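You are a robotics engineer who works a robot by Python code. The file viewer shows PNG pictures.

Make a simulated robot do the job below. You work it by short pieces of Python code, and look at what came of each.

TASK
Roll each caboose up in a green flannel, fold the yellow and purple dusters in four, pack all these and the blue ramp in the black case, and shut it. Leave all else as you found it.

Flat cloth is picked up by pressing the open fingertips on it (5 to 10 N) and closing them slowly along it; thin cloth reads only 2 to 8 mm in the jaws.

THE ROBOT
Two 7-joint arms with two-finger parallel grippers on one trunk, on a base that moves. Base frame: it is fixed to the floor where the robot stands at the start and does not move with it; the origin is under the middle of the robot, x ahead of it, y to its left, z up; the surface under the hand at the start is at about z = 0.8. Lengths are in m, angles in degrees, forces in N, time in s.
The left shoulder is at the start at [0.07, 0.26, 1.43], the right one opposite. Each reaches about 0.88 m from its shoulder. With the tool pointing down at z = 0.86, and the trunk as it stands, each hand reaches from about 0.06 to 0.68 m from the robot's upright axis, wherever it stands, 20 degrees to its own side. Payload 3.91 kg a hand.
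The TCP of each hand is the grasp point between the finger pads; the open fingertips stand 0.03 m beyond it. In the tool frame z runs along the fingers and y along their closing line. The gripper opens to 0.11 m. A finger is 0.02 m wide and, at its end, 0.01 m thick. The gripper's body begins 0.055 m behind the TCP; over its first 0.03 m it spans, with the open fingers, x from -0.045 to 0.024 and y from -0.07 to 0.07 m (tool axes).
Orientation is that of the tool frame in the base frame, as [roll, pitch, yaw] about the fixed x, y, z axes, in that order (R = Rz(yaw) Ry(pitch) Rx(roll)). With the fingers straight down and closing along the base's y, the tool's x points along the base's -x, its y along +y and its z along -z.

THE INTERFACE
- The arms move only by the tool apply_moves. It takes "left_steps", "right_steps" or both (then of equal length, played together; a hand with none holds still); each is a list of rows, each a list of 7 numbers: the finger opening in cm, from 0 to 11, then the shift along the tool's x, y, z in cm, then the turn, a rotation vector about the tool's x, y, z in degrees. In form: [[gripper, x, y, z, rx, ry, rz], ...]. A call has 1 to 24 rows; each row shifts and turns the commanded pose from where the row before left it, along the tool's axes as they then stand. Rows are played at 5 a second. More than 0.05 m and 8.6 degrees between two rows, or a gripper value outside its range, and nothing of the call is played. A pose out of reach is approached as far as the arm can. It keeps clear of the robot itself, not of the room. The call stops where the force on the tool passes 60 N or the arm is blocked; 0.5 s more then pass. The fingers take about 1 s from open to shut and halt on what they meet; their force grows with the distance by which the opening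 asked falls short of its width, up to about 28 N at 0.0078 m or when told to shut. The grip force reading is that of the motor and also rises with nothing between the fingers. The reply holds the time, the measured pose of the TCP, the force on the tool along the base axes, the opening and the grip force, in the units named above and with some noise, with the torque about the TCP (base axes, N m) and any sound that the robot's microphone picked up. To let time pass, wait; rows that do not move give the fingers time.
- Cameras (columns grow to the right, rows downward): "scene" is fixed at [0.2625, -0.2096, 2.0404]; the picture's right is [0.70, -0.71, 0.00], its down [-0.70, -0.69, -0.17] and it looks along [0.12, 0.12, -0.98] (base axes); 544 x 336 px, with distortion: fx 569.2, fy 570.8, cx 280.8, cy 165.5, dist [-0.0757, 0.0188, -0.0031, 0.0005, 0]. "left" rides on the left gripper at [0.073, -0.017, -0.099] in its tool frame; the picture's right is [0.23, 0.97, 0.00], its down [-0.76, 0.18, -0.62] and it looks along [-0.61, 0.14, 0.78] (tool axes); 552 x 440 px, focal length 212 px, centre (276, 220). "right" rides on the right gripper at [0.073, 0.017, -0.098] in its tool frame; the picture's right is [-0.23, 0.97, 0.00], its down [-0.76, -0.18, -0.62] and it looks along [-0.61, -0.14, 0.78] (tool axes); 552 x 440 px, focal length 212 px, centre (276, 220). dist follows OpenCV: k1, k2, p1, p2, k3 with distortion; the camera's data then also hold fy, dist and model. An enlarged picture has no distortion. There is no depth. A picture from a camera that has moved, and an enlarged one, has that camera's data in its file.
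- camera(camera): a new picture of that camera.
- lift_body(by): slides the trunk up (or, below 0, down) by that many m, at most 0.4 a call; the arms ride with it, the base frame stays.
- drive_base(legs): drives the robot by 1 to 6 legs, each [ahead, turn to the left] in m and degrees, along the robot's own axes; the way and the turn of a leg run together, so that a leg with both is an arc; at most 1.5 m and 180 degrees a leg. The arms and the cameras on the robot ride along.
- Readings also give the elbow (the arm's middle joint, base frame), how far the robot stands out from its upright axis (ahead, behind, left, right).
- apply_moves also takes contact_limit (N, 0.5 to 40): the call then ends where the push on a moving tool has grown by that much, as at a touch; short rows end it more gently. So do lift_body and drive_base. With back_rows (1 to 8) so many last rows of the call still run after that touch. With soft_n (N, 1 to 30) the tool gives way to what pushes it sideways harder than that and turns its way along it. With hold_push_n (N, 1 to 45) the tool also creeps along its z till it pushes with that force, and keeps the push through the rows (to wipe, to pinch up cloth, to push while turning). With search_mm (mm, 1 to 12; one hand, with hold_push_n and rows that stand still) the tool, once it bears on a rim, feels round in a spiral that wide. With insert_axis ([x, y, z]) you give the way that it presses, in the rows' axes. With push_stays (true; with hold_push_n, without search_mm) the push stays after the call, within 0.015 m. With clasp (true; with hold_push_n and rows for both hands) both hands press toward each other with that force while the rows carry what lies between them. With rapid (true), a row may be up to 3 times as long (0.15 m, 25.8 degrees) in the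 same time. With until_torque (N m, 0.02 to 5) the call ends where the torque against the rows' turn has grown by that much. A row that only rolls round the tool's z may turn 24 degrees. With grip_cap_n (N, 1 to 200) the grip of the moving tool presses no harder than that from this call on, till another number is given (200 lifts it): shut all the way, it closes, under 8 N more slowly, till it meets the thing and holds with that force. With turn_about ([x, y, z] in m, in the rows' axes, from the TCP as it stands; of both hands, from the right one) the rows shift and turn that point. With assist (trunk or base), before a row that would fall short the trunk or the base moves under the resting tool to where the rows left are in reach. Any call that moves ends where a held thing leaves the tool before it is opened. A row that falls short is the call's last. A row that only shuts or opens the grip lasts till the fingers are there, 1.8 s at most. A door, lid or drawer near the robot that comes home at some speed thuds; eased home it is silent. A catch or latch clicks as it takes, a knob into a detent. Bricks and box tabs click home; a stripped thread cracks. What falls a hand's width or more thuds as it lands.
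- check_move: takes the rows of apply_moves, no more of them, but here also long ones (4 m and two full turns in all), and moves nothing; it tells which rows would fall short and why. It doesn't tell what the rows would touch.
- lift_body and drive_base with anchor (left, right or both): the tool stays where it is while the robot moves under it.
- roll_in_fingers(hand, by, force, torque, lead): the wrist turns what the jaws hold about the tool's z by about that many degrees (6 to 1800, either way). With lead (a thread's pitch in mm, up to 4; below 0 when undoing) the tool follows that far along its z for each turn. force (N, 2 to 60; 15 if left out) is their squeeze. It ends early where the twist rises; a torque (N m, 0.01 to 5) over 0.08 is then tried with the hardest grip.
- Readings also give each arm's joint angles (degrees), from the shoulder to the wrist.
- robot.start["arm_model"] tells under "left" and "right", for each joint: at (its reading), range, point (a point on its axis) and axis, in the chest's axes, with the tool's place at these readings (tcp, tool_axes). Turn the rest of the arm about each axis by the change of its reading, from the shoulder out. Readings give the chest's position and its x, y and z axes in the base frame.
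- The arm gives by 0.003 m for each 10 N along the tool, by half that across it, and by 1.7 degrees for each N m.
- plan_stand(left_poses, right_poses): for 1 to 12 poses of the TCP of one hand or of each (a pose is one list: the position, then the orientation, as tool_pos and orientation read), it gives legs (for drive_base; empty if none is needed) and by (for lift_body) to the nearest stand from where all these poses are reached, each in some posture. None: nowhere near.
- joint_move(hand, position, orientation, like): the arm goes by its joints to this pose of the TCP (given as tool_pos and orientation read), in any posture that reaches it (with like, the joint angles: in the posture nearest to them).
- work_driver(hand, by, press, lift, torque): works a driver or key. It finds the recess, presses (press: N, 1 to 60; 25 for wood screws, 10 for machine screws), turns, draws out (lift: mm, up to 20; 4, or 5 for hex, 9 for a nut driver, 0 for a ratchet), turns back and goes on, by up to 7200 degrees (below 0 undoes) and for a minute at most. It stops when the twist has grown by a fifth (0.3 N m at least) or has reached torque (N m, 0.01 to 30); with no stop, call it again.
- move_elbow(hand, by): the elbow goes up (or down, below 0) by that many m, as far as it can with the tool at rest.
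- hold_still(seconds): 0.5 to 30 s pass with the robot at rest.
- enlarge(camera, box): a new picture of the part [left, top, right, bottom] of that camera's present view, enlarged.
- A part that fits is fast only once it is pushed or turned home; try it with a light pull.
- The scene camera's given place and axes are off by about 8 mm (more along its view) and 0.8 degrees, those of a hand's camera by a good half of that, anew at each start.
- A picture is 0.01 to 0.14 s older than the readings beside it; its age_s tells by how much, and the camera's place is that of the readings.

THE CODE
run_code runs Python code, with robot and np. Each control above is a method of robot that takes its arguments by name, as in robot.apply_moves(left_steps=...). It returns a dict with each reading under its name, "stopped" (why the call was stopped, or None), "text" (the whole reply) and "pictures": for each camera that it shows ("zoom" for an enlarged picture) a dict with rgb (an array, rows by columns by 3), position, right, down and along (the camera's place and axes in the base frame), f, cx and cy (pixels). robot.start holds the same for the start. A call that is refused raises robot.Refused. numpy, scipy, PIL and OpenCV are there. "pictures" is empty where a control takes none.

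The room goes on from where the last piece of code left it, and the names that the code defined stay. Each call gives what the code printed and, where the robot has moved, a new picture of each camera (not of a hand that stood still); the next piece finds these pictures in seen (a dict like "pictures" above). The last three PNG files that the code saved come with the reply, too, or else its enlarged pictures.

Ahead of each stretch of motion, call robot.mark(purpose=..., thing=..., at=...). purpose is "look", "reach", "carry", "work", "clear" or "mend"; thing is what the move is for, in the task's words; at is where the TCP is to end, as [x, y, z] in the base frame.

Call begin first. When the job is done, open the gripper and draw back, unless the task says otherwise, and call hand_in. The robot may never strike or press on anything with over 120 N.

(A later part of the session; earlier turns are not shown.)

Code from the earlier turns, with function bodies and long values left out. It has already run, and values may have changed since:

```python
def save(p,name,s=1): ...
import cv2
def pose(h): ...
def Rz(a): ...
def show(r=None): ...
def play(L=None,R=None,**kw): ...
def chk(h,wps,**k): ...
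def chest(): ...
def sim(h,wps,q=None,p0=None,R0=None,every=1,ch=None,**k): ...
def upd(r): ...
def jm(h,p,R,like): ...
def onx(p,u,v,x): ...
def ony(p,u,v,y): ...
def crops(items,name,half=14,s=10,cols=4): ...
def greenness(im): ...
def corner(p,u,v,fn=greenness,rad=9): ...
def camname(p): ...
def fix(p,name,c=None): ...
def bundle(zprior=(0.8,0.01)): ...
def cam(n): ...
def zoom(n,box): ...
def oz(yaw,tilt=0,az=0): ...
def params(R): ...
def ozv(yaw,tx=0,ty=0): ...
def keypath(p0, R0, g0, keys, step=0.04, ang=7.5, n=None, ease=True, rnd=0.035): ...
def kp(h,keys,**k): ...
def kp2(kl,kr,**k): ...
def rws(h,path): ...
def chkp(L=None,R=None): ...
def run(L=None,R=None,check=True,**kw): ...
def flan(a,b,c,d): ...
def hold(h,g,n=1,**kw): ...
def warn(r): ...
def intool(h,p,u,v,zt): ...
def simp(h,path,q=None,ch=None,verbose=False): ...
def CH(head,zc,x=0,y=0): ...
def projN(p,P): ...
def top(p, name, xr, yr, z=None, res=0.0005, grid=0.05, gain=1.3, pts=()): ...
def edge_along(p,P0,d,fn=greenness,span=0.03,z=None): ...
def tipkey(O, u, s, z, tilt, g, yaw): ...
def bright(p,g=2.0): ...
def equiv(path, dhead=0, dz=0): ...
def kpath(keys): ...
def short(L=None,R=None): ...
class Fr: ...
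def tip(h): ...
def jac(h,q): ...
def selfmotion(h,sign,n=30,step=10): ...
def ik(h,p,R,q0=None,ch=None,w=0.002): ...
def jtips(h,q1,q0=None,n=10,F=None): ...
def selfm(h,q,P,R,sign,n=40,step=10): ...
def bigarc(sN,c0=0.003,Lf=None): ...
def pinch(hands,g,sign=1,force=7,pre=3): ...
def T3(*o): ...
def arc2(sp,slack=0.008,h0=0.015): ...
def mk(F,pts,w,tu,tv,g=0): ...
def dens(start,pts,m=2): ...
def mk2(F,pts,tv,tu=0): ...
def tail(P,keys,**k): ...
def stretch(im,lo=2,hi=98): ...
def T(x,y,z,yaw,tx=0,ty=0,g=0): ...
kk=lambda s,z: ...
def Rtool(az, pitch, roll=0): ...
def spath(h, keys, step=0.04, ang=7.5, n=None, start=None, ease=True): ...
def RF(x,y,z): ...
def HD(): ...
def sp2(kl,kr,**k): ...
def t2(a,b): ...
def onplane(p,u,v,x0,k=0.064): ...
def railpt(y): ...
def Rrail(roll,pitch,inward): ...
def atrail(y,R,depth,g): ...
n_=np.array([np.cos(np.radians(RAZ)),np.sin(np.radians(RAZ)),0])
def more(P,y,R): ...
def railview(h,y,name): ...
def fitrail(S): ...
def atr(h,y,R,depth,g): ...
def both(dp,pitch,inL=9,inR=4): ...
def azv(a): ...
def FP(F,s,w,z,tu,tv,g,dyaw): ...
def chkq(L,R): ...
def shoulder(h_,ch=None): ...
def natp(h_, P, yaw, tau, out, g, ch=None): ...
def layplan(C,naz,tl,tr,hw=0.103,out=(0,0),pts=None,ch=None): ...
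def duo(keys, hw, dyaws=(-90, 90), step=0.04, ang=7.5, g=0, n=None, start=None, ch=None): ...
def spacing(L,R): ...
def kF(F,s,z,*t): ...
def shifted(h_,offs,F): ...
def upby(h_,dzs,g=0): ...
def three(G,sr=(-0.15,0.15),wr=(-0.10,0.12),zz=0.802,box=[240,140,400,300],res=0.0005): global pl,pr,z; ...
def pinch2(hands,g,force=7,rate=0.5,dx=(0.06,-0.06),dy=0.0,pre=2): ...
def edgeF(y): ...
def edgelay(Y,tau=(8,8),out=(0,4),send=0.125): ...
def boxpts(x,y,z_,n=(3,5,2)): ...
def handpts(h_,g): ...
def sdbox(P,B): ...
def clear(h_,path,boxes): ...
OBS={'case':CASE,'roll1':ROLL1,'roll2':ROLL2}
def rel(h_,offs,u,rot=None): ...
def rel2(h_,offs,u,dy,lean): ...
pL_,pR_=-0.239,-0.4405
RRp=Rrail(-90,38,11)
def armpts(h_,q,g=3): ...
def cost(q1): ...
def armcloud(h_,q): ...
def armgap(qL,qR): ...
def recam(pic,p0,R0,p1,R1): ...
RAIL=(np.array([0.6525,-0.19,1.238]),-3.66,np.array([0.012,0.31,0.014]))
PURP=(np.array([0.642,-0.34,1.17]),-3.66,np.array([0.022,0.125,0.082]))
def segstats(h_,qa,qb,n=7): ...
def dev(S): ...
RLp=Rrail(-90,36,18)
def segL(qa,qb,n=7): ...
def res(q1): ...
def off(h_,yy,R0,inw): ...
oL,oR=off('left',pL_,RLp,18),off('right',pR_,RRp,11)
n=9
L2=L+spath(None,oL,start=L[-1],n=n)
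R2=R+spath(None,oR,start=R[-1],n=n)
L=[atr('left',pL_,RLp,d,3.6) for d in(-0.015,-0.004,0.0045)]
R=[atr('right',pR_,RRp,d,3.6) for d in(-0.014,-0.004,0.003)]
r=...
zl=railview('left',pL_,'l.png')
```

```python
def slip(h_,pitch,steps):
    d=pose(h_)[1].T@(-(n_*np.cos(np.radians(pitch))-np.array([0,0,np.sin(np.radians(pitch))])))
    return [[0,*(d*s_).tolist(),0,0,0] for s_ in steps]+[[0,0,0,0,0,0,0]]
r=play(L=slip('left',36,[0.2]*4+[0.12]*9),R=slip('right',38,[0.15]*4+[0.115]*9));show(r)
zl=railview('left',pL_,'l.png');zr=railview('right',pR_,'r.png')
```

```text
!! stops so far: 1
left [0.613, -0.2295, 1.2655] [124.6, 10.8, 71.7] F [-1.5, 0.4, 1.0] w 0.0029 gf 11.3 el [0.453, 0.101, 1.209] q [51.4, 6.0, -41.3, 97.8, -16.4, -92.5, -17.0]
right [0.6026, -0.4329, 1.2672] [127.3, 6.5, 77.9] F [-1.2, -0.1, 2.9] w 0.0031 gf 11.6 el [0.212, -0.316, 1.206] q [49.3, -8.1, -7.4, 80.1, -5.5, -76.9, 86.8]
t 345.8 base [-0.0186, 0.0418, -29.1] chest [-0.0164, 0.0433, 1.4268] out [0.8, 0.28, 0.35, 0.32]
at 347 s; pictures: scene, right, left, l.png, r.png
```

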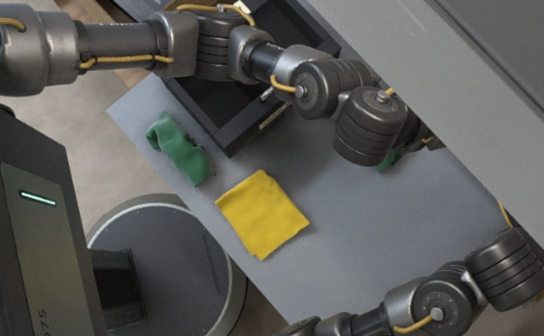

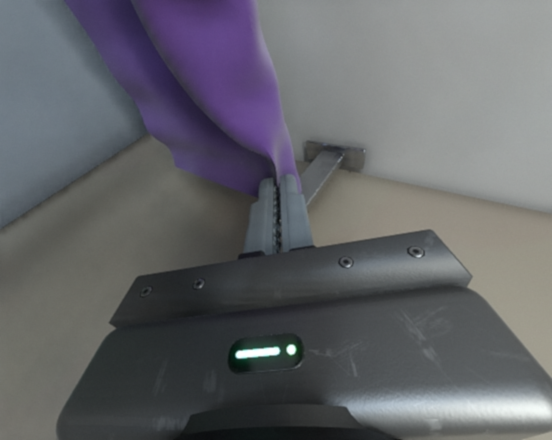

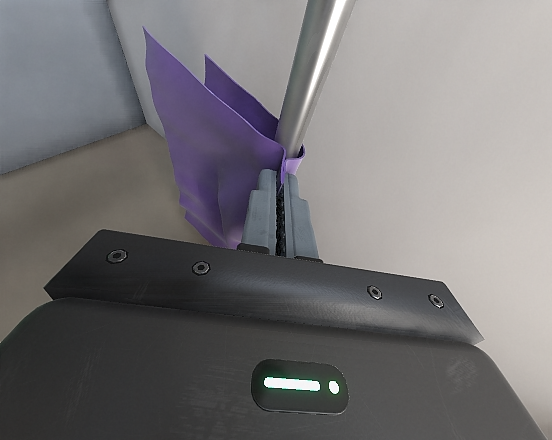

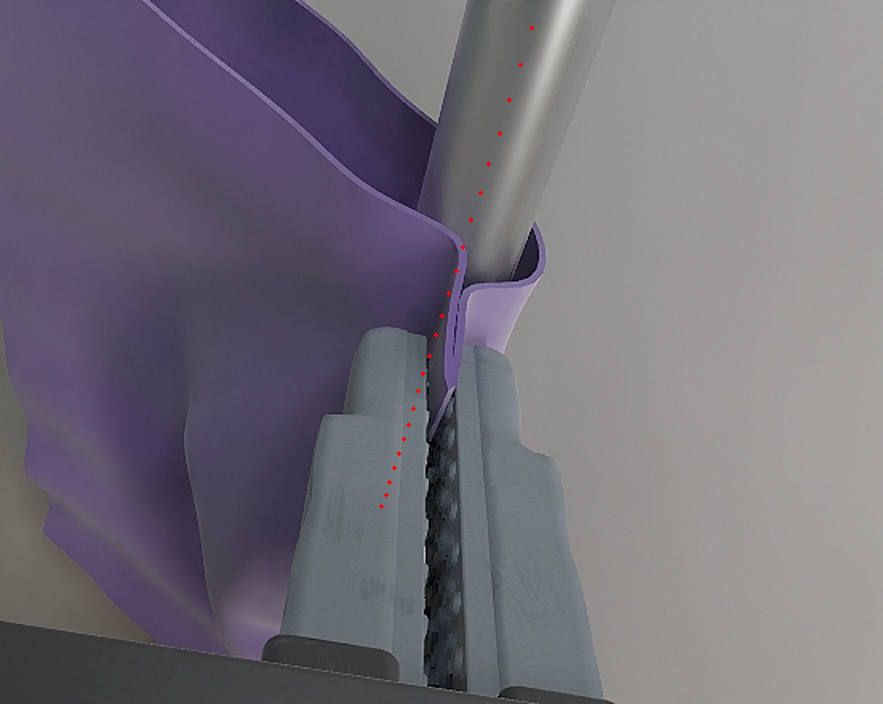

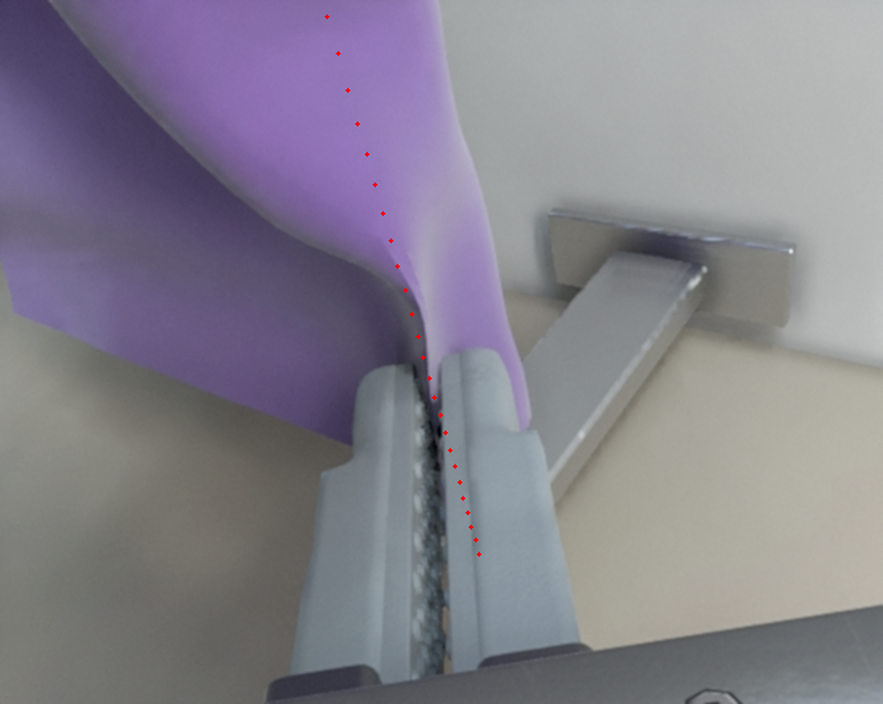

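```python
hw=np.linalg.norm(tip('left')-tip('right'))/2;print(hw,(tip('left')+tip('right'))/2)
for oL in(14,10,6):
    keys=[(0.60,-0.327,1.29,-5,56,55,16,0),(0.555,-0.295,1.335,-9,63,62,(16+oL)/2,1),(0.50,-0.265,1.335,-14,66,65,oL,2)]
    L,R=duo(keys,hw,dyaws=(-90,-90),step=0.02,ang=6);simp('left',L);simp('right',R);print(chkq(L,R));clear('right',R,{'rail':RAIL})
print([round(float(np.degrees(np.arcsin(a[1][:,1]@(a[0]-b[0])/np.linalg.norm(a[0]-b[0])))),1) for a,b in zip(L,R)])
```

```text
0.09993895288164424 [ 0.6305 -0.3401  1.249 ]
left 12 rows; err 0.0 elbow [0.42 0.09 1.16] [0.45 0.12 1.21] j5pt y -0.09 j5 -16.0 -14.0 j6 -105.0 end q [  42.    5.  -34.  132.  -14. -105.  -23.]
right 12 rows; err 0.0 elbow [ 0.16 -0.32  1.14] [ 0.21 -0.29  1.21] j5pt y -0.38 j5 -8.0 -5.0 j6 -97.0 end q [ 36.  -7. -13. 125.  -5. -97.  95.]
left hand would fall short: row 9, 10, 11, 12 (row 9: the arm would meet the robot's body; short by 0.005 m and 0.0 degrees; the last pose is in reach with the trunk moved by -0.1 m; with assist the robot looks for a place from which the rows are in reach)
right {'rail': (0.005, 1), 'wall': 0.029, 'minz': 1.2495}
left 12 rows; err 0.0 elbow [0.4  0.09 1.15] [0.45 0.11 1.21] j5pt y -0.09 j5 -16.0 -11.0 j6 -103.0 end q [  39.    2.  -29.  133.  -11. -103.  -31.]
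right 12 rows; err 0.0 elbow [ 0.16 -0.32  1.14] [ 0.21 -0.29  1.21] j5pt y -0.38 j5 -8.0 -5.0 j6 -97.0 end q [ 36.  -7. -13. 125.  -5. -97.  95.]
every row is in reach
right {'rail': (0.005, 1), 'wall': 0.029, 'minz': 1.2495}
left 12 rows; err 0.0 elbow [0.37 0.09 1.14] [0.45 0.1  1.21] j5pt y -0.09 j5 -16.0 -7.0 j6 -102.0 end q [  36.   -3.  -24.  133.   -7. -102.  -40.]
right 12 rows; err 0.0 elbow [ 0.16 -0.32  1.14] [ 0.21 -0.29  1.21] j5pt y -0.38 j5 -8.0 -5.0 j6 -97.0 end q [ 36.  -7. -13. 125.  -5. -97.  95.]
every row is in reach
right {'rail': (0.005, 1), 'wall': 0.029, 'minz': 1.2495}
[1.5, 5.2, 9.0, 11.0, 11.7, 12.6, 13.4, 14.0, 14.5, 14.9, 15.2, 15.3]
at 347 s; pictures: scene
```

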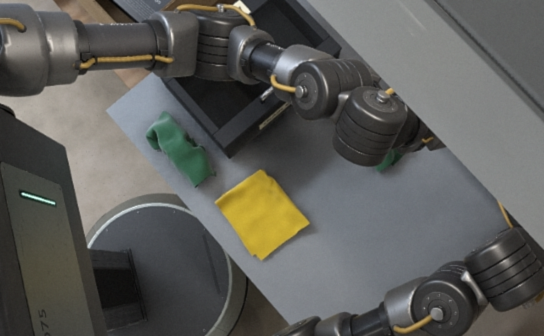

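```python
def natp(h_,P,yaw,tau,out,g,ch=None):
    v=(np.array(P)-shoulder(h_,ch))[:2];v/=np.linalg.norm(v);o=np.array([-v[1],v[0]])*(1 if h_=='left' else -1)
    t=tau*v+out*o;zz=ozv(yaw,*t)[:,2];x=-azv(yaw);x=x-(x@zz)*zz;x/=np.linalg.norm(x);R=np.c_[x,np.cross(zz,x),zz]
    return (np.array(P)-0.03*zz,R,g)
hw=0.1005
keys=[(0.60,-0.327,1.29,-5,56,55,16,0),(0.555,-0.295,1.335,-9,63,62,12,1),(0.50,-0.265,1.335,-14,66,65,8,2)]
L,R=duo(keys,hw,dyaws=(-90,-90),step=0.02,ang=6)
robot.mark(purpose='carry',thing='purple duster',at=R[-1][0].tolist())
r=run(L,R,grip_cap_n=200)
pl=cam('left');pr=cam('right')
save(np.rot90(bright(pl,1.2),1),'l.png',1.4);save(np.rot90(bright(pr,1.5),1),'r.png',1.4)
```

```text
left 12 rows; err 0.0 elbow [0.37 0.09 1.14] [0.45 0.1  1.21] j5pt y -0.09 j5 -18.0 -14.0 j6 -103.0 end q [  36.   -3.  -23.  133.  -14. -103.  -52.]
right 12 rows; err 0.0 elbow [ 0.16 -0.32  1.14] [ 0.21 -0.3   1.21] j5pt y -0.38 j5 -6.0 -3.0 j6 -97.0 end q [ 37.  -6. -14. 125.  -4. -97.  96.]
check: every row is in reach
  !! stops so far: 1
left [0.5057, -0.15, 1.3462] [114.1, 10.9, 53.1] F [0.7, 0.7, 0.2] w 0.0026 gf 27.6 el [0.3641, 0.082, 1.137] q [35.5, -4.4, -21.7, 133.0, -15.9, -102.7, -51.0]
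right [0.4509, -0.355, 1.3468] [115.5, 1.3, 74.3] F [0.0, 0.0, 0.4] w 0.0024 gf 27.6 el [0.161, -0.295, 1.144] q [36.8, -6.7, -13.7, 125.0, -3.6, -97.8, 95.7]
t 349.5 base [-0.0187, 0.0418, -29.1] chest [-0.0149, 0.0428, 1.4261] out [0.63, 0.28, 0.32, 0.32]
at 350 s; pictures: scene, right, left, l.png, r.png
```

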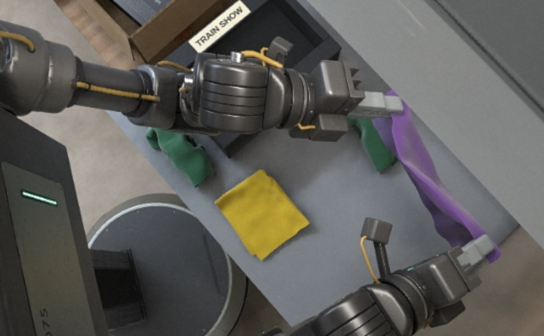

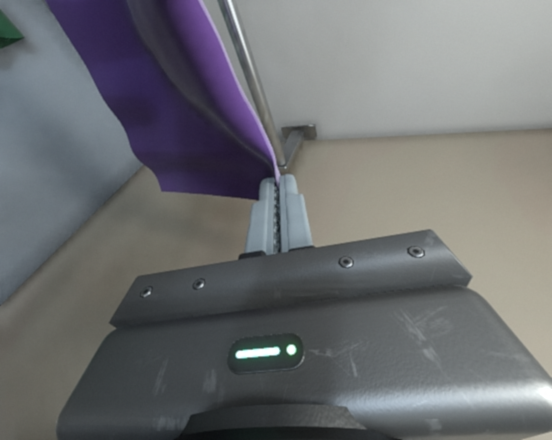

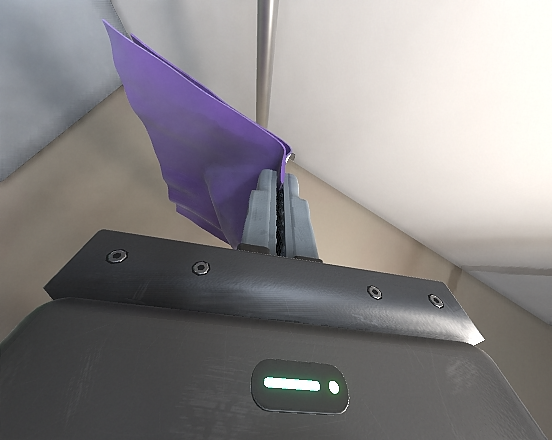

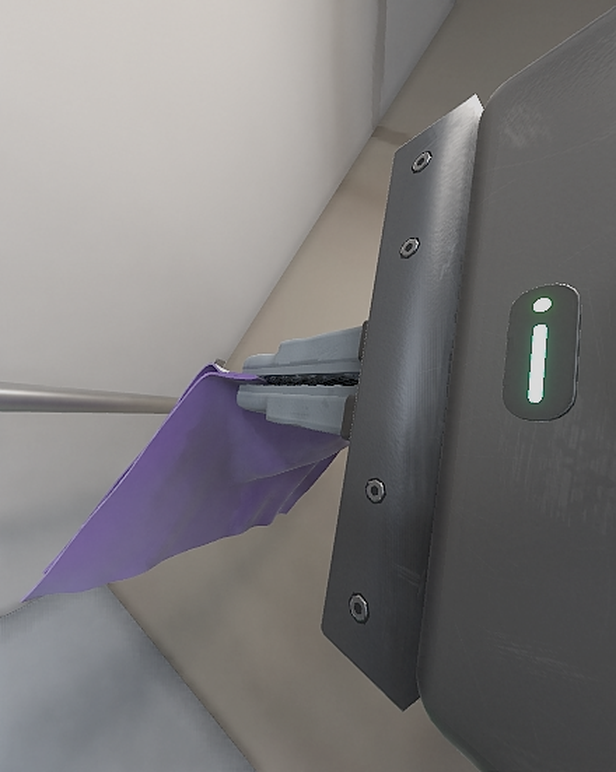

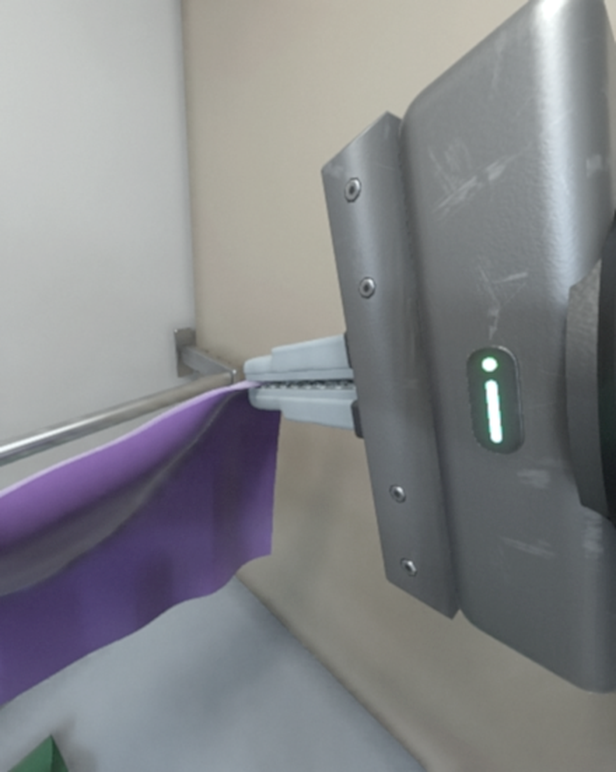

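```python
YEL=(np.array([0.335,-0.092,0.803]),-5,np.array([0.072,0.083,0.006]));OBS['yellow']=YEL
def virt(d,dh,dz=0):
    c,C=chest();hh=HD();c2=c+d*azv(hh+dh/2)+[0,0,dz];M_=Rz(dh)
    fw=lambda a,B:(c2+M_@(a-c),M_@B);bk=lambda P:[(c+M_.T@(a-c2),M_.T@B,g) for a,B,g in P]
    return (c2,M_@C),fw,bk
h=HD();cm=RF(0.50,0.0,1.12)
k1=[(*RF(0.545,0.0,1.24),h+5,60,58,8,2),(*cm,h-15,50,45,5,2)]
L1,R1=duo(k1,hw,dyaws=(-90,-90));ql,_,_=simp('left',L1);qr,_,_=simp('right',R1);print(chkq(L1,R1));clear('right',R1,OBS)
ch,fw,bk=virt(0.065,-6);print(ch[0])
F=Fr(np.array([0.43,-0.262,0]),azv(-69))
k2=[kF(F,0.102,0.968,40,22,4,5),kF(F,0.088,0.938,38,16,3,6),kF(F,0.033,0.885,36,12,3,8),kF(F,-0.035,0.828,35,10,3,9),kF(F,-0.06,0.812,35,10,3,9)]
L2,R2=duo(k2,hw,dyaws=(-90,-90),step=0.03,start=(fw(*L1[-1][:2]),fw(*R1[-1][:2])),ch=ch)
simp('left',L2,q=ql,ch=ch);simp('right',R2,q=qr,ch=ch);clear('left',L2,OBS);clear('right',R2,OBS);print(chkq(L1+bk(L2),R1+bk(R2)))
```

```text
left 8 rows; err 0.0 elbow [0.29 0.09 1.07] [0.36 0.21 1.13] j5pt y 0.01 j5 -22.0 -16.0 j6 -103.0 end q [ 13.   7. -26. 129. -22. -89. -52.]
right 8 rows; err 0.0 elbow [-0.02 -0.29  1.05] [ 0.15 -0.23  1.13] j5pt y -0.3 j5 -9.0 -4.0 j6 -98.0 end q [  5.  -2. -21. 137.  -9. -97. 126.]
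every row is in reach
right {'case': (0.352, 8), 'roll1': (0.355, 8), 'roll2': (0.386, 8), 'yellow': (0.319, 8), 'wall': 0.102, 'minz': 1.1115}
[0.0401 0.0081 1.4261]
left 16 rows; err 0.0 elbow [0.37 0.1  1.07] [0.44 0.22 1.11] j5pt y -0.13 j5 -23.0 5.0 j6 -87.0 end q [ 16.  24. -64.  90.   5. -53. -56.]
right 16 rows; err 0.0 elbow [-0.02 -0.31  1.05] [ 0.02 -0.26  1.06] j5pt y -0.35 j5 -9.0 9.0 j6 -97.0 end q [  8.   9. -58.  93.   9. -84. 172.]
left {'case': (0.067, 16), 'roll1': (0.044, 13), 'roll2': (0.135, 16), 'yellow': (0.027, 16), 'wall': 0.141, 'minz': 0.8059}
right {'case': (0.207, 16), 'roll1': (0.205, 15), 'roll2': (0.199, 16), 'yellow': (0.053, 16), 'wall': 0.026, 'minz': 0.8092}
every row is in reach
at 353 s; pictures: scene
```

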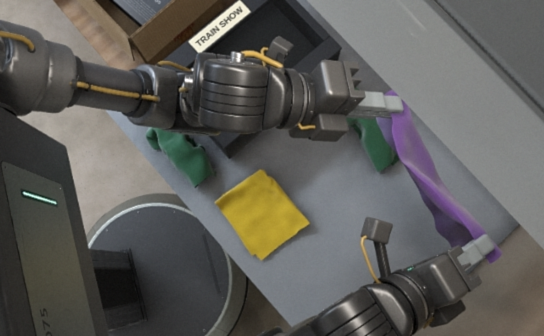

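```python
k1=[(*RF(0.55,0.0,1.24),h+5,60,58,8,2),(*RF(0.515,0.005,1.12),h-13,50,45,5,3)]
L1,R1=duo(k1,hw,dyaws=(-90,-90))
robot.mark(purpose='carry',thing='purple duster',at=[0.315,-0.24,0.84])
r=run(L1,R1)
r=upd(robot.drive_base(legs=[[0.065,-6]]));show(r)
F=Fr(np.array([0.43,-0.262,0]),azv(-68))
k2=[kF(F,0.102,0.968,40,22,4,5),kF(F,0.088,0.938,38,16,3,6),kF(F,0.033,0.885,36,12,3,8),kF(F,-0.035,0.828,35,10,3,9),kF(F,-0.06,0.812,35,10,3,9)]
L2,R2=duo(k2,hw,dyaws=(-90,-90),step=0.027)
simp('left',L2);simp('right',R2);clear('left',L2,OBS);clear('right',R2,OBS);print(chkq(L2,R2))
```

```text
left 8 rows; err 0.0 elbow [0.3  0.09 1.07] [0.36 0.21 1.13] j5pt y 0.01 j5 -23.0 -16.0 j6 -102.0 end q [ 15.   7. -25. 127. -23. -88. -51.]
right 8 rows; err 0.0 elbow [-0.   -0.29  1.06] [ 0.15 -0.25  1.13] j5pt y -0.3 j5 -10.0 -4.0 j6 -98.0 end q [  8.   0. -23. 133. -10. -96. 129.]
check: every row is in reach
  !! stops so far: 1
left [0.488, -0.1143, 1.1393] [129.8, -0.1, 47.8] F [0.9, 0.4, 0.2] w 0.0026 gf 28.1 el [0.298, 0.209, 1.069] q [14.6, 7.7, -25.3, 127.3, -20.6, -88.3, -53.0]
right [0.3504, -0.2734, 1.1405] [137.0, -16.3, 61.9] F [0.0, 0.3, 0.4] w 0.0024 gf 27.9 el [-0.003, -0.254, 1.056] q [8.7, 0.8, -23.8, 133.1, -9.7, -95.7, 129.8]
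t 354.7 base [-0.0187, 0.0418, -29.1] chest [-0.0154, 0.0429, 1.4261] out [0.55, 0.28, 0.37, 0.32]
  !! stops so far: 1
left [0.5256, -0.2015, 1.1385] [129.9, 0.1, 41.9] F [1.0, 0.1, 0.2] w 0.0026 gf 27.7 el [0.368, 0.14, 1.068] q [14.6, 7.6, -25.2, 127.3, -20.6, -88.3, -53.1]
right [0.3725, -0.3454, 1.1395] [137.1, -16.2, 56.0] F [-0.1, 0.1, 0.3] w 0.0024 gf 28.4 el [0.021, -0.288, 1.056] q [8.7, 0.8, -23.8, 133.0, -9.7, -95.7, 129.6]
t 356.4 base [0.0418, 0.0083, -35.1] chest [0.0414, 0.0073, 1.426] out [0.55, 0.28, 0.37, 0.32]
left 17 rows; err 0.0 elbow [0.38 0.1  1.07] [0.44 0.22 1.11] j5pt y -0.13 j5 -21.0 6.0 j6 -87.0 end q [ 15.  24. -63.  91.   6. -53. -58.]
right 17 rows; err 0.0 elbow [-0.02 -0.31  1.05] [ 0.02 -0.29  1.06] j5pt y -0.35 j5 -9.0 8.0 j6 -98.0 end q [  8.   9. -58.  94.   8. -84. 172.]
left {'case': (0.065, 17), 'roll1': (0.045, 14), 'roll2': (0.134, 17), 'yellow': (0.027, 17), 'wall': 0.143, 'minz': 0.8059}
right {'case': (0.21, 17), 'roll1': (0.205, 16), 'roll2': (0.201, 17), 'yellow': (0.055, 17), 'wall': 0.025, 'minz': 0.8093}
every row is in reach
at 357 s; pictures: scene, right, left
```

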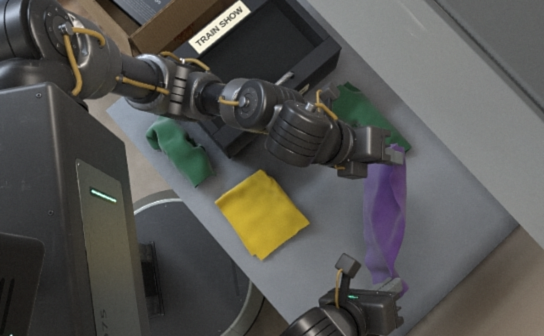

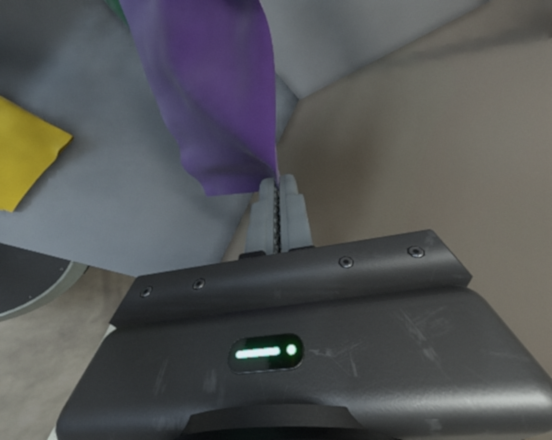

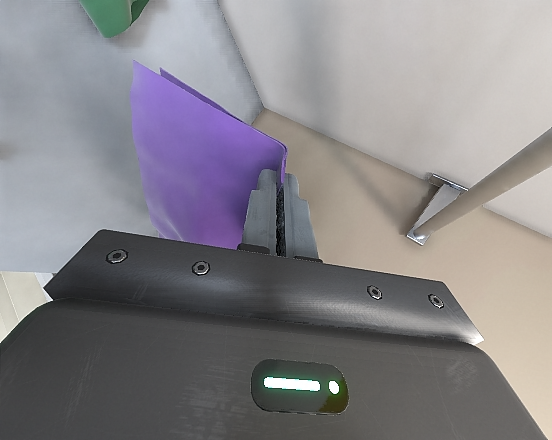

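```python
import inspect
ps=cam('scene');pl=cam('left');pr=cam('right')
save(np.hstack([pl['rgb'],pr['rgb']]),'a.png');save(cv2.resize(ps['rgb'],None,fx=2,fy=2,interpolation=cv2.INTER_CUBIC),'b.png')
for i in range(0,17,2):
    print(i,(L2[i][0]+0.03*L2[i][1][:,2]).round(3),np.round(params(L2[i][1])),(R2[i][0]+0.03*R2[i][1][:,2]).round(3),np.round(params(R2[i][1])))
print(F.O,F.az)
```

```text
0 [ 0.543 -0.231  1.112] [-139.   33.  -37.] [ 0.391 -0.359  1.111] [-132.   42.  -14.]
2 [ 0.552 -0.272  1.081] [-145.   30.  -37.] [ 0.384 -0.38   1.08 ] [-140.   38.  -15.]
4 [ 0.558 -0.303  1.039] [-150.   28.  -35.] [ 0.378 -0.392  1.039] [-149.   31.  -15.]
6 [ 0.561 -0.318  0.989] [-154.   26.  -33.] [ 0.375 -0.394  0.989] [-155.   23.  -13.]
8 [ 0.556 -0.306  0.938] [-155.   23.  -31.] [ 0.37  -0.382  0.938] [-157.   13.  -11.]
10 [ 0.543 -0.272  0.901] [-155.   22.  -29.] [ 0.356 -0.347  0.901] [-157.   11.  -10.]
12 [ 0.528 -0.236  0.866] [-155.   22.  -28.] [ 0.341 -0.311  0.866] [-157.   10.  -10.]
14 [ 0.513 -0.198  0.833] [-155.   23.  -27.] [ 0.326 -0.273  0.833] [-157.    9.  -10.]
16 [ 0.501 -0.169  0.812] [-155.   23.  -27.] [ 0.314 -0.244  0.812] [-157.   10.   -9.]
[ 0.43  -0.262  0.   ] -68.0
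at 361 s; pictures: a.png, b.png
```

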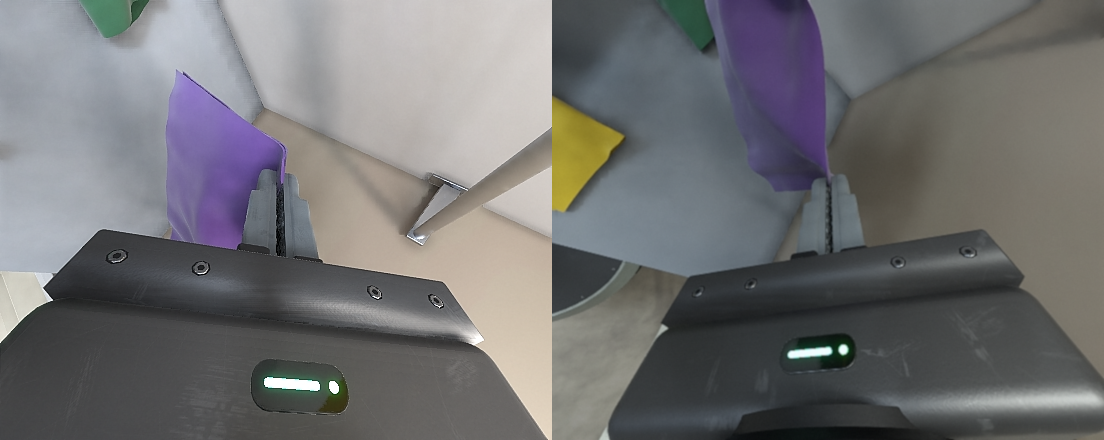

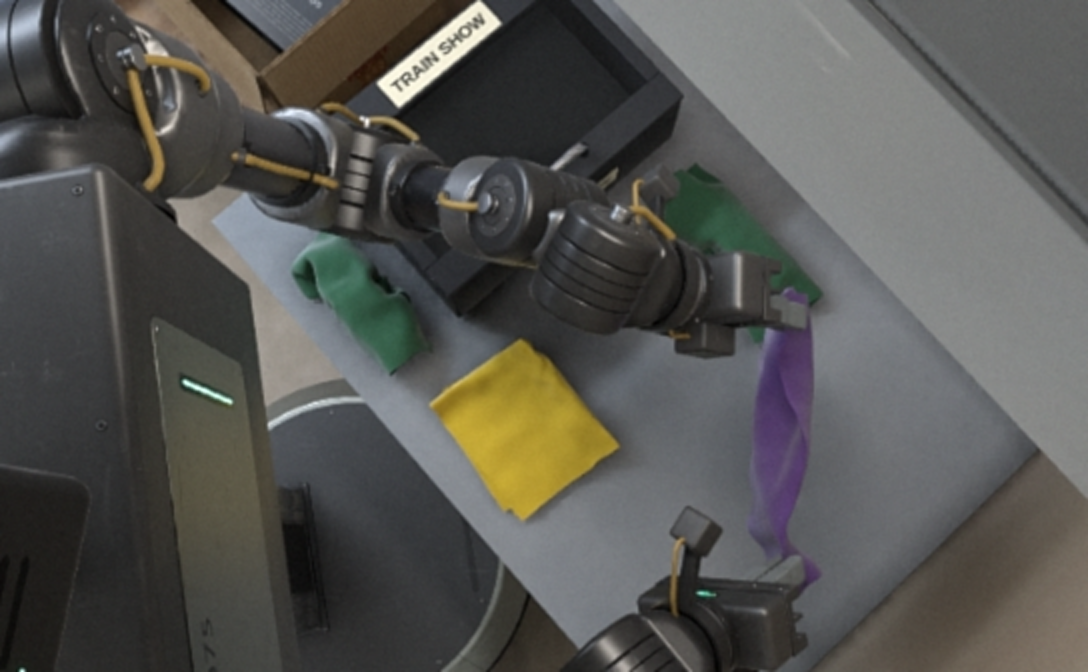

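```python
robot.mark(purpose='work',thing='purple duster',at=[float(x) for x in L2[-1][0]])
r=run(L2,R2)
three(F,(-0.14,0.18),(-0.2,0.2),box=[250,130,480,336],res=0.0007)
```

```text
left 17 rows; err 0.0 elbow [0.38 0.1  1.07] [0.44 0.22 1.11] j5pt y -0.13 j5 -21.0 6.0 j6 -87.0 end q [ 15.  24. -63.  91.   6. -53. -58.]
right 17 rows; err 0.0 elbow [-0.02 -0.31  1.05] [ 0.02 -0.29  1.06] j5pt y -0.35 j5 -9.0 8.0 j6 -98.0 end q [  8.   9. -58.  94.   8. -84. 172.]
check: every row is in reach
  !! stops so far: 1
left [0.4881, -0.1547, 0.8373] [146.0, -9.0, 28.1] F [0.5, 0.2, 0.3] w 0.0026 gf 28.0 el [0.415, 0.224, 1.088] q [16.4, 24.6, -65.1, 90.8, 5.8, -54.0, -55.0]
right [0.308, -0.238, 0.8415] [167.8, -6.0, 23.1] F [-0.2, 0.2, 2.1] w 0.0024 gf 28.3 el [-0.015, -0.292, 1.051] q [6.6, 6.7, -60.2, 92.4, 31.7, -83.4, 151.1]
t 364.6 base [0.0415, 0.0086, -35.1] chest [0.0397, 0.0082, 1.4258] out [0.49, 0.28, 0.47, 0.35]
at 365 s; pictures: scene, right, left, a.png
```

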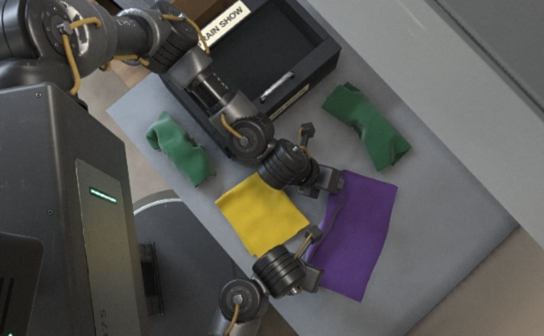

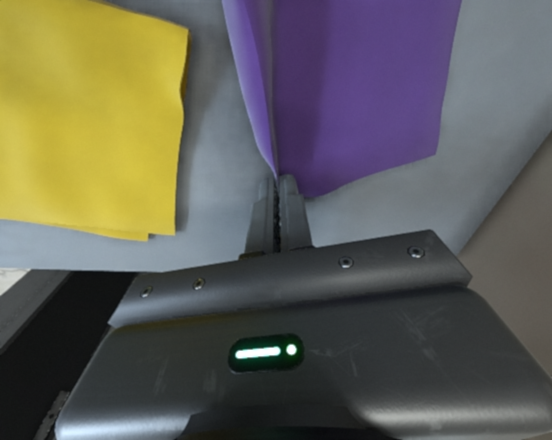

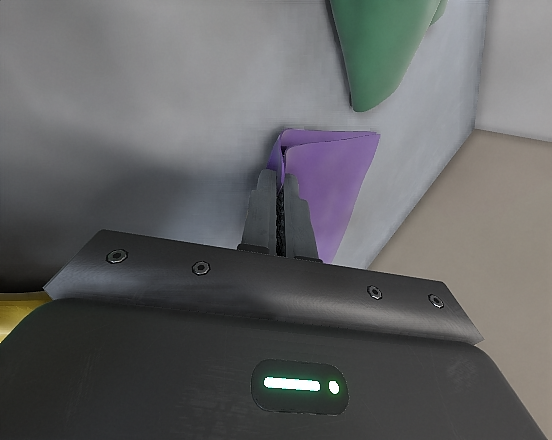

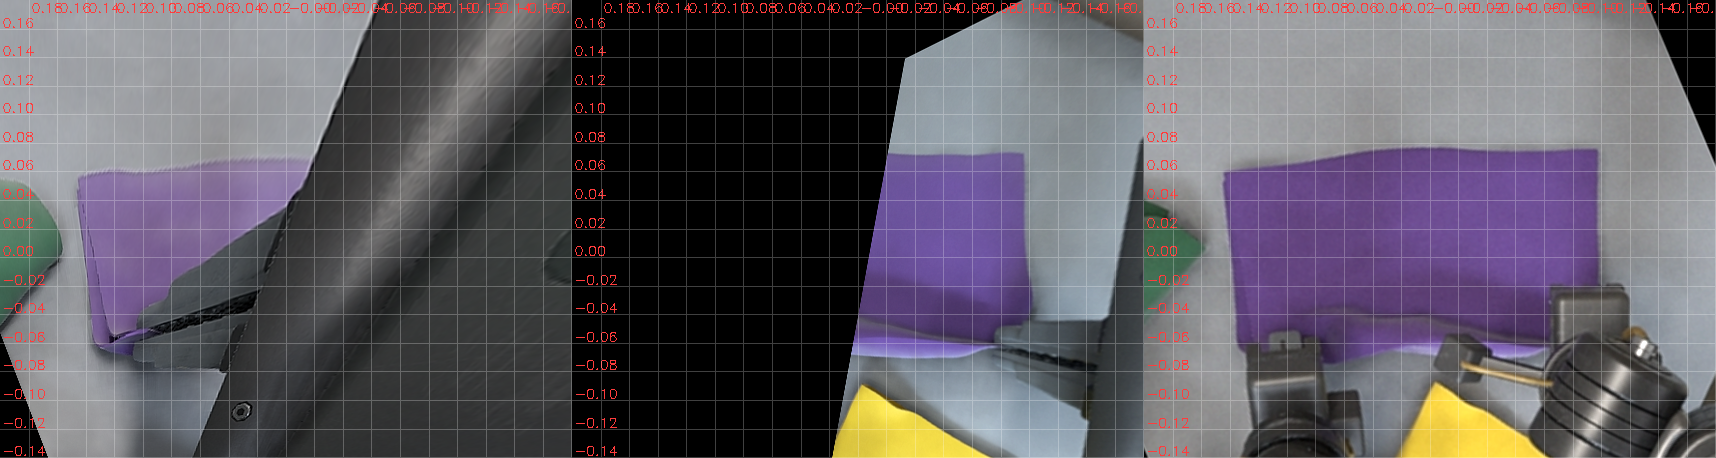

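```python
offs=[(0,-0.001,1.8),(0,-0.002,1.8),(-0.012,-0.003,1.8),(-0.024,-0.002,1.8),(-0.032,0.008,1.8),(-0.034,0.035,2.6),(-0.034,0.065,3.6)]
LA=shifted('left',offs,F);RA=shifted('right',offs,F)
for h_,P in(('left',LA),('right',RA)):
    clear(h_,P,OBS);simp(h_,P)
print(chkq(LA,RA))
print([ (a+handpts('left',g)@R_.T)[:,2].min().round(4) for a,R_,g in LA])
print([ (a+handpts('right',g)@R_.T)[:,2].min().round(4) for a,R_,g in RA])
print(F.loc(tip('left')),F.loc(tip('right')))
save(np.hstack([cv2.resize(zoom('left',[226,100,396,230])['rgb'],(680,520)),cv2.resize(zoom('right',[180,60,400,230])['rgb'],(673,520))]),'a.png')
```

```text
left {'case': (0.042, 5), 'roll1': (0.065, 1), 'roll2': (0.108, 5), 'yellow': (0.025, 3), 'wall': 0.281, 'minz': 0.7987}
left 7 rows; err 0.0 elbow [0.41 0.22 1.09] [0.42 0.27 1.1 ] j5pt y 0.0 j5 4.0 9.0 j6 -65.0 end q [ 14.  31. -63. 108.   4. -65. -54.]
right {'case': (0.187, 5), 'roll1': (0.207, 2), 'roll2': (0.173, 5), 'yellow': (0.023, 5), 'wall': 0.17, 'minz': 0.8047}
right 7 rows; err 0.0 elbow [-0.02 -0.34  1.05] [ 0.01 -0.29  1.07] j5pt y -0.2 j5 31.0 37.0 j6 -98.0 end q [ 16.  11. -78. 105.  37. -98. 163.]
every row is in reach
[np.float64(0.8007), np.float64(0.7997), np.float64(0.7987), np.float64(0.7997), np.float64(0.8097), np.float64(0.8345), np.float64(0.8617)]
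[np.float64(0.8067), np.float64(0.8057), np.float64(0.8047), np.float64(0.8057), np.float64(0.8157), np.float64(0.8418), np.float64(0.8708)]
[-0.0615  0.0997  0.8127] [-0.0617 -0.1009  0.8123]
at 365 s; pictures: scene, a.png
```

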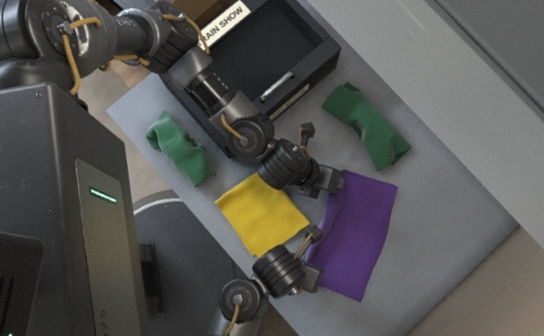

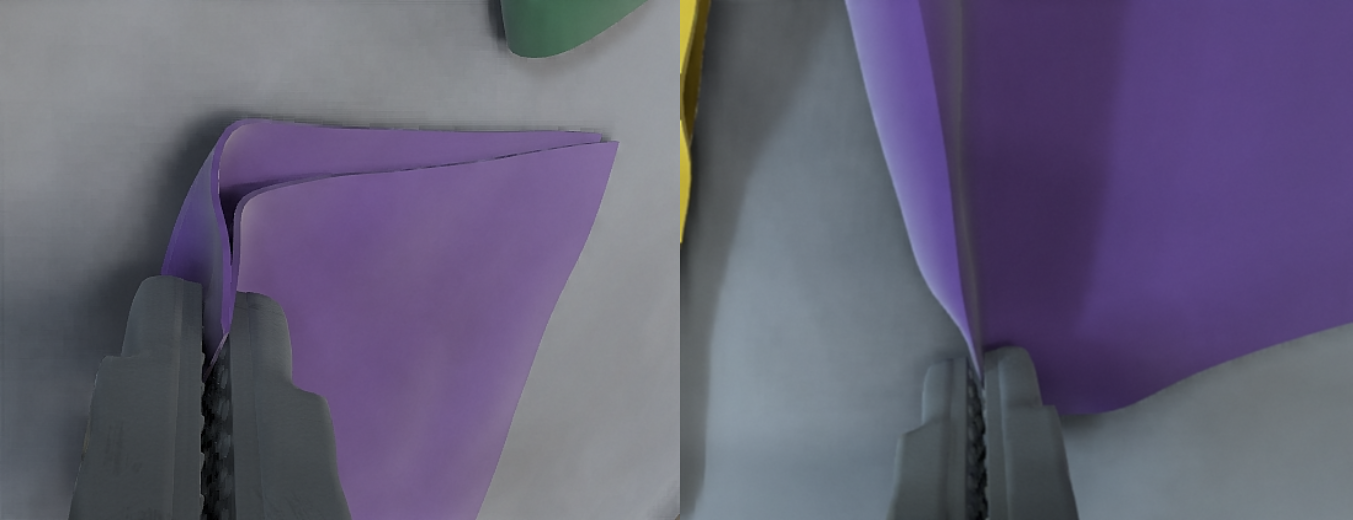

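```python
u_=azv(F.az)
oL=[(0,0,1.8,2),(0,-0.001,1.8,8),(-0.012,-0.003,1.8,14),(-0.024,-0.003,1.8,20),(-0.034,0.005,1.8,25),(-0.037,0.033,2.6,27),(-0.037,0.065,3.6,27)]
oR=[(0,-0.001,1.8,0),(0,-0.002,1.8,2),(-0.012,-0.003,1.8,5),(-0.024,-0.003,1.8,8),(-0.034,0.005,1.8,10),(-0.037,0.033,2.6,10),(-0.037,0.065,3.6,10)]
LA=rel2('left',oL,u_,0,0);RA=rel2('right',oR,u_,0,0)
for h_,P in(('left',LA),('right',RA)):
    clear(h_,P,OBS);simp(h_,P);print([ float((a+handpts(h_,g)@R_.T)[:,2].min().round(4)) for a,R_,g in P],np.round(params(P[-1][1])))
t=chkq(LA,RA);print(t)
```

```text
left {'case': (0.069, 1), 'roll1': (0.064, 2), 'roll2': (0.138, 1), 'yellow': (0.031, 1), 'wall': 0.268, 'minz': 0.8022}
left 7 rows; err 0.0 elbow [0.31 0.15 1.05] [0.41 0.22 1.09] j5pt y -0.05 j5 -32.0 2.0 j6 -97.0 end q [  7.   4. -22.  99. -32. -97. -69.]
[0.8022, 0.8026, 0.8022, 0.8038, 0.8133, 0.8414, 0.8728] [-157.   12.   -2.]
right {'case': (0.195, 6), 'roll1': (0.205, 2), 'roll2': (0.186, 5), 'yellow': (0.021, 5), 'wall': 0.167, 'minz': 0.8061}
right 7 rows; err 0.0 elbow [-0.03 -0.29  1.05] [-0.02 -0.24  1.05] j5pt y -0.2 j5 25.0 32.0 j6 -99.0 end q [  4.   4. -53. 105.  26. -99. 150.]
[0.8067, 0.8062, 0.8061, 0.807, 0.8156, 0.8434, 0.8753] [-158.    6.    0.]
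every row is in reach
at 365 s; pictures: scene
```

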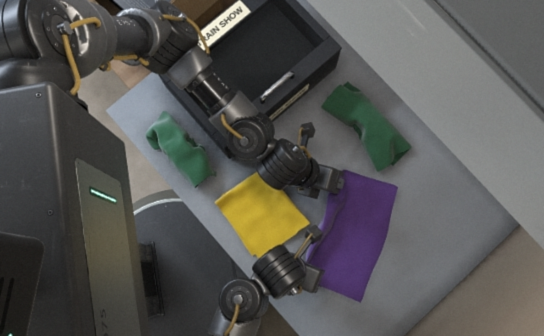

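```python
oL=[(0,0,1.8,2),(0,-0.001,1.8,7),(-0.012,-0.003,1.8,12),(-0.024,-0.003,1.8,17),(-0.034,0.005,1.8,20),(-0.037,0.033,2.6,20),(-0.037,0.065,3.6,20)]
LA=rel2('left',oL,u_,0,0)
clear('left',LA,OBS)
robot.mark(purpose='clear',thing='purple duster',at=[float(x) for x in LA[-1][0]])
r=run(LA,RA,contact_limit=15) if False else run(LA,RA)
three(F,(-0.14,0.14),(-0.16,0.2),box=[270,140,450,320],res=0.0006)
```

```text
left {'case': (0.069, 1), 'roll1': (0.064, 2), 'roll2': (0.137, 5), 'yellow': (0.031, 1), 'wall': 0.27, 'minz': 0.8017}
left 7 rows; err 0.0 elbow [0.32 0.18 1.05] [0.41 0.22 1.09] j5pt y -0.03 j5 -31.0 2.0 j6 -89.0 end q [  5.   8. -25. 103. -31. -89. -64.]
right 7 rows; err 0.0 elbow [-0.03 -0.29  1.05] [-0.02 -0.24  1.05] j5pt y -0.2 j5 25.0 32.0 j6 -99.0 end q [  4.   4. -53. 105.  26. -99. 150.]
check: every row is in reach
  !! stops so far: 1
left [0.4778, -0.1286, 0.9066] [166.2, -10.4, 24.5] F [0.3, 0.5, -0.2] w 0.0355 gf 0.0 el [0.321, 0.173, 1.053] q [5.5, 7.3, -22.9, 102.3, -40.3, -89.3, -57.6]
right [0.2962, -0.2091, 0.907] [177.7, -5.9, 22.2] F [0.1, -0.2, 0.6] w 0.0365 gf 0.1 el [-0.018, -0.277, 1.049] q [4.5, 4.8, -54.5, 105.3, 28.8, -99.1, 149.2]
t 367.1 base [0.0415, 0.0086, -35.1] chest [0.0401, 0.0088, 1.4258] out [0.48, 0.28, 0.36, 0.34]
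at 367 s; pictures: scene, right, left, a.png
```

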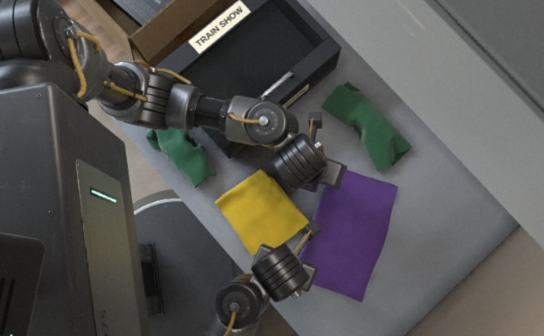

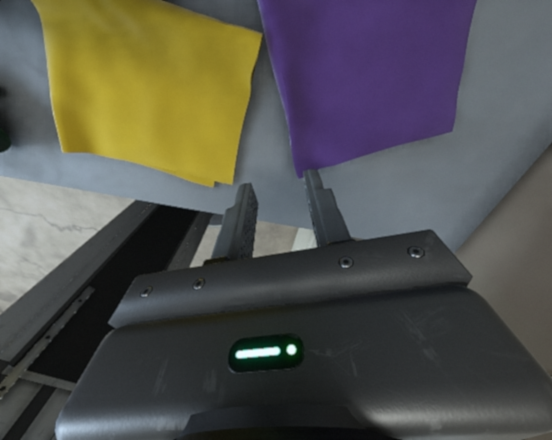

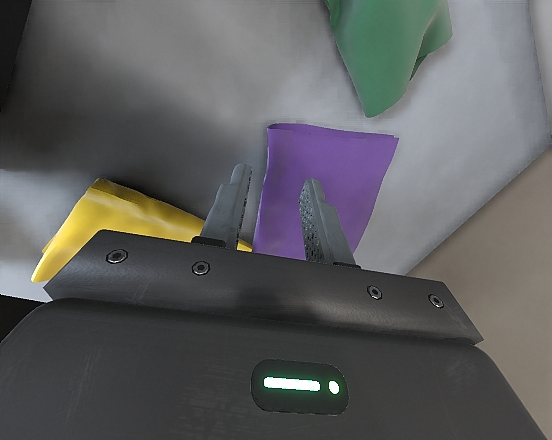

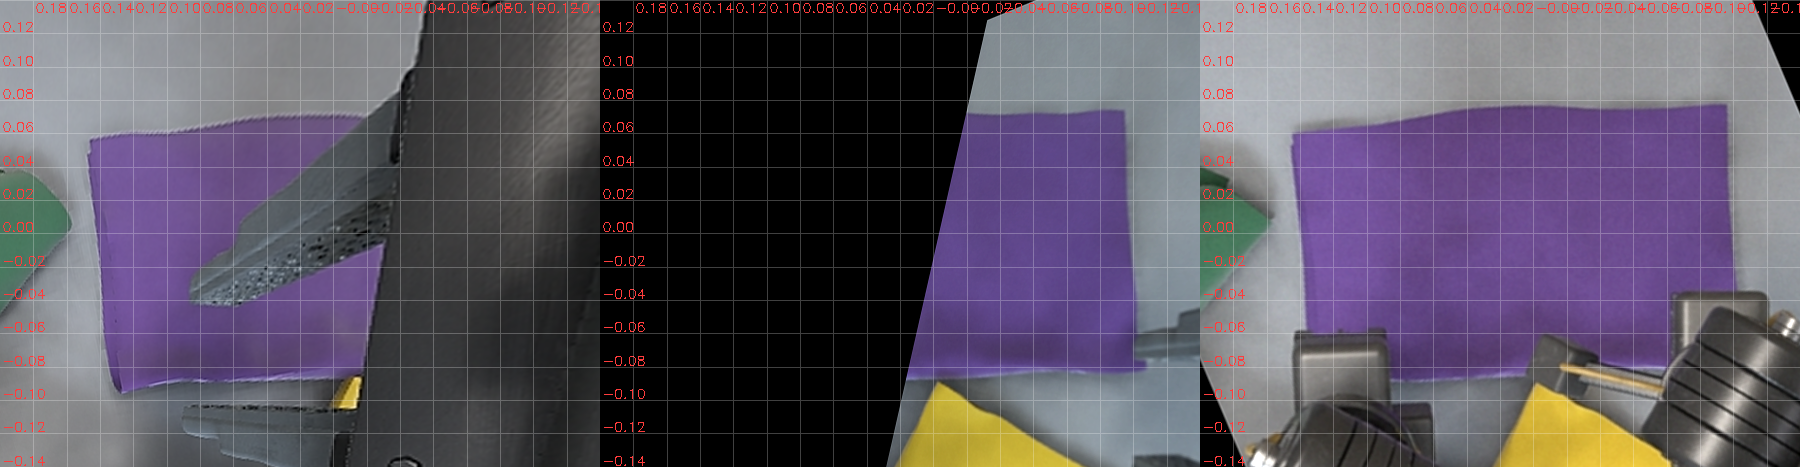

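```python
G=Fr(F.P(-0.006,0.0086,0),azv(25.6));print(G.O,G.az)
def hh(L,R):
    from scipy.spatial import cKDTree
    d=[cKDTree(a[0]+handpts('left',a[2])@a[1].T).query(b[0]+handpts('right',b[2])@b[1].T)[0].min() for a,b in zip(L,R)]
    return np.round(d,3)
kl=[G.key(0.045,0.085,0.90,0,6,5.5,dyaw=-110),G.key(0.005,0.058,0.875,0,3,6.4,dyaw=-90),G.key(0,0.053,0.845,0,0,6.4,dyaw=-90)]
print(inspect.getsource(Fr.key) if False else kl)
print(params(pose('left')[1]),params(pose('right')[1]))
for h_,w_,dy,tv in(('left',0.053,-90,0),('right',-0.053,90,-3),('right',-0.053,90,0)):
    P=FP(G,0,w_,0.8075,0,tv,6.4,dy)
    q0=np.array([5,7,-23,102,-20,-80,-120.]) if h_=='left' else np.array([5,5,-20,100,10,-80,-100.])
    q,e,ea,pts=ik(h_,P[0],P[1],q0);print(h_,P[0].round(3),q.round(),e,pts[3].round(3),np.linalg.norm((P[0]-shoulder(h_))[:2]))
print(robot.start['arm_model']['left'][6] if isinstance(robot.start['arm_model']['left'],list) else [ (j['range']) for j in robot.start['arm_model']['left']['joints']])
```

```text
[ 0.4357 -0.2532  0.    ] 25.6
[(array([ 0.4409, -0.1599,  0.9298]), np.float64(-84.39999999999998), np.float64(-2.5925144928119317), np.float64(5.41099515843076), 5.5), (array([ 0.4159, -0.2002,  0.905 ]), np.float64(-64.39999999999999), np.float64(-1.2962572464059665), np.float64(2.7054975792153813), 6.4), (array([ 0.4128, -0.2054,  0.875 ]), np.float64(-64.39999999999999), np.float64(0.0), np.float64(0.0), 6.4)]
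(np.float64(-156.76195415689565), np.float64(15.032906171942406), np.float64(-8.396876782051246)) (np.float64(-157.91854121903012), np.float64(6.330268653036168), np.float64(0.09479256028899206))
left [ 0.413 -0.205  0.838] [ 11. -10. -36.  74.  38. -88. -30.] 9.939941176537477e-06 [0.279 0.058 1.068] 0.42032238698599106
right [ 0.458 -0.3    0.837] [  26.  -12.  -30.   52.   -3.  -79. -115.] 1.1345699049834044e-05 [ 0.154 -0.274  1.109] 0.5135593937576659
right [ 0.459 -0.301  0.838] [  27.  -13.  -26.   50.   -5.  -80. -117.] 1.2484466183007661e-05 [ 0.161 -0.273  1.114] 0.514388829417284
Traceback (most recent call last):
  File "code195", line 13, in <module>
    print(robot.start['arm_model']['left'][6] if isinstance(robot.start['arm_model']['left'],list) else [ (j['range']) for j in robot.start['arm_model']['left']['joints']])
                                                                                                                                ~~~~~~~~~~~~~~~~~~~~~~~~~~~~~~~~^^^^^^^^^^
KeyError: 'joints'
at 367 s; pictures: none, as the robot has not moved
```

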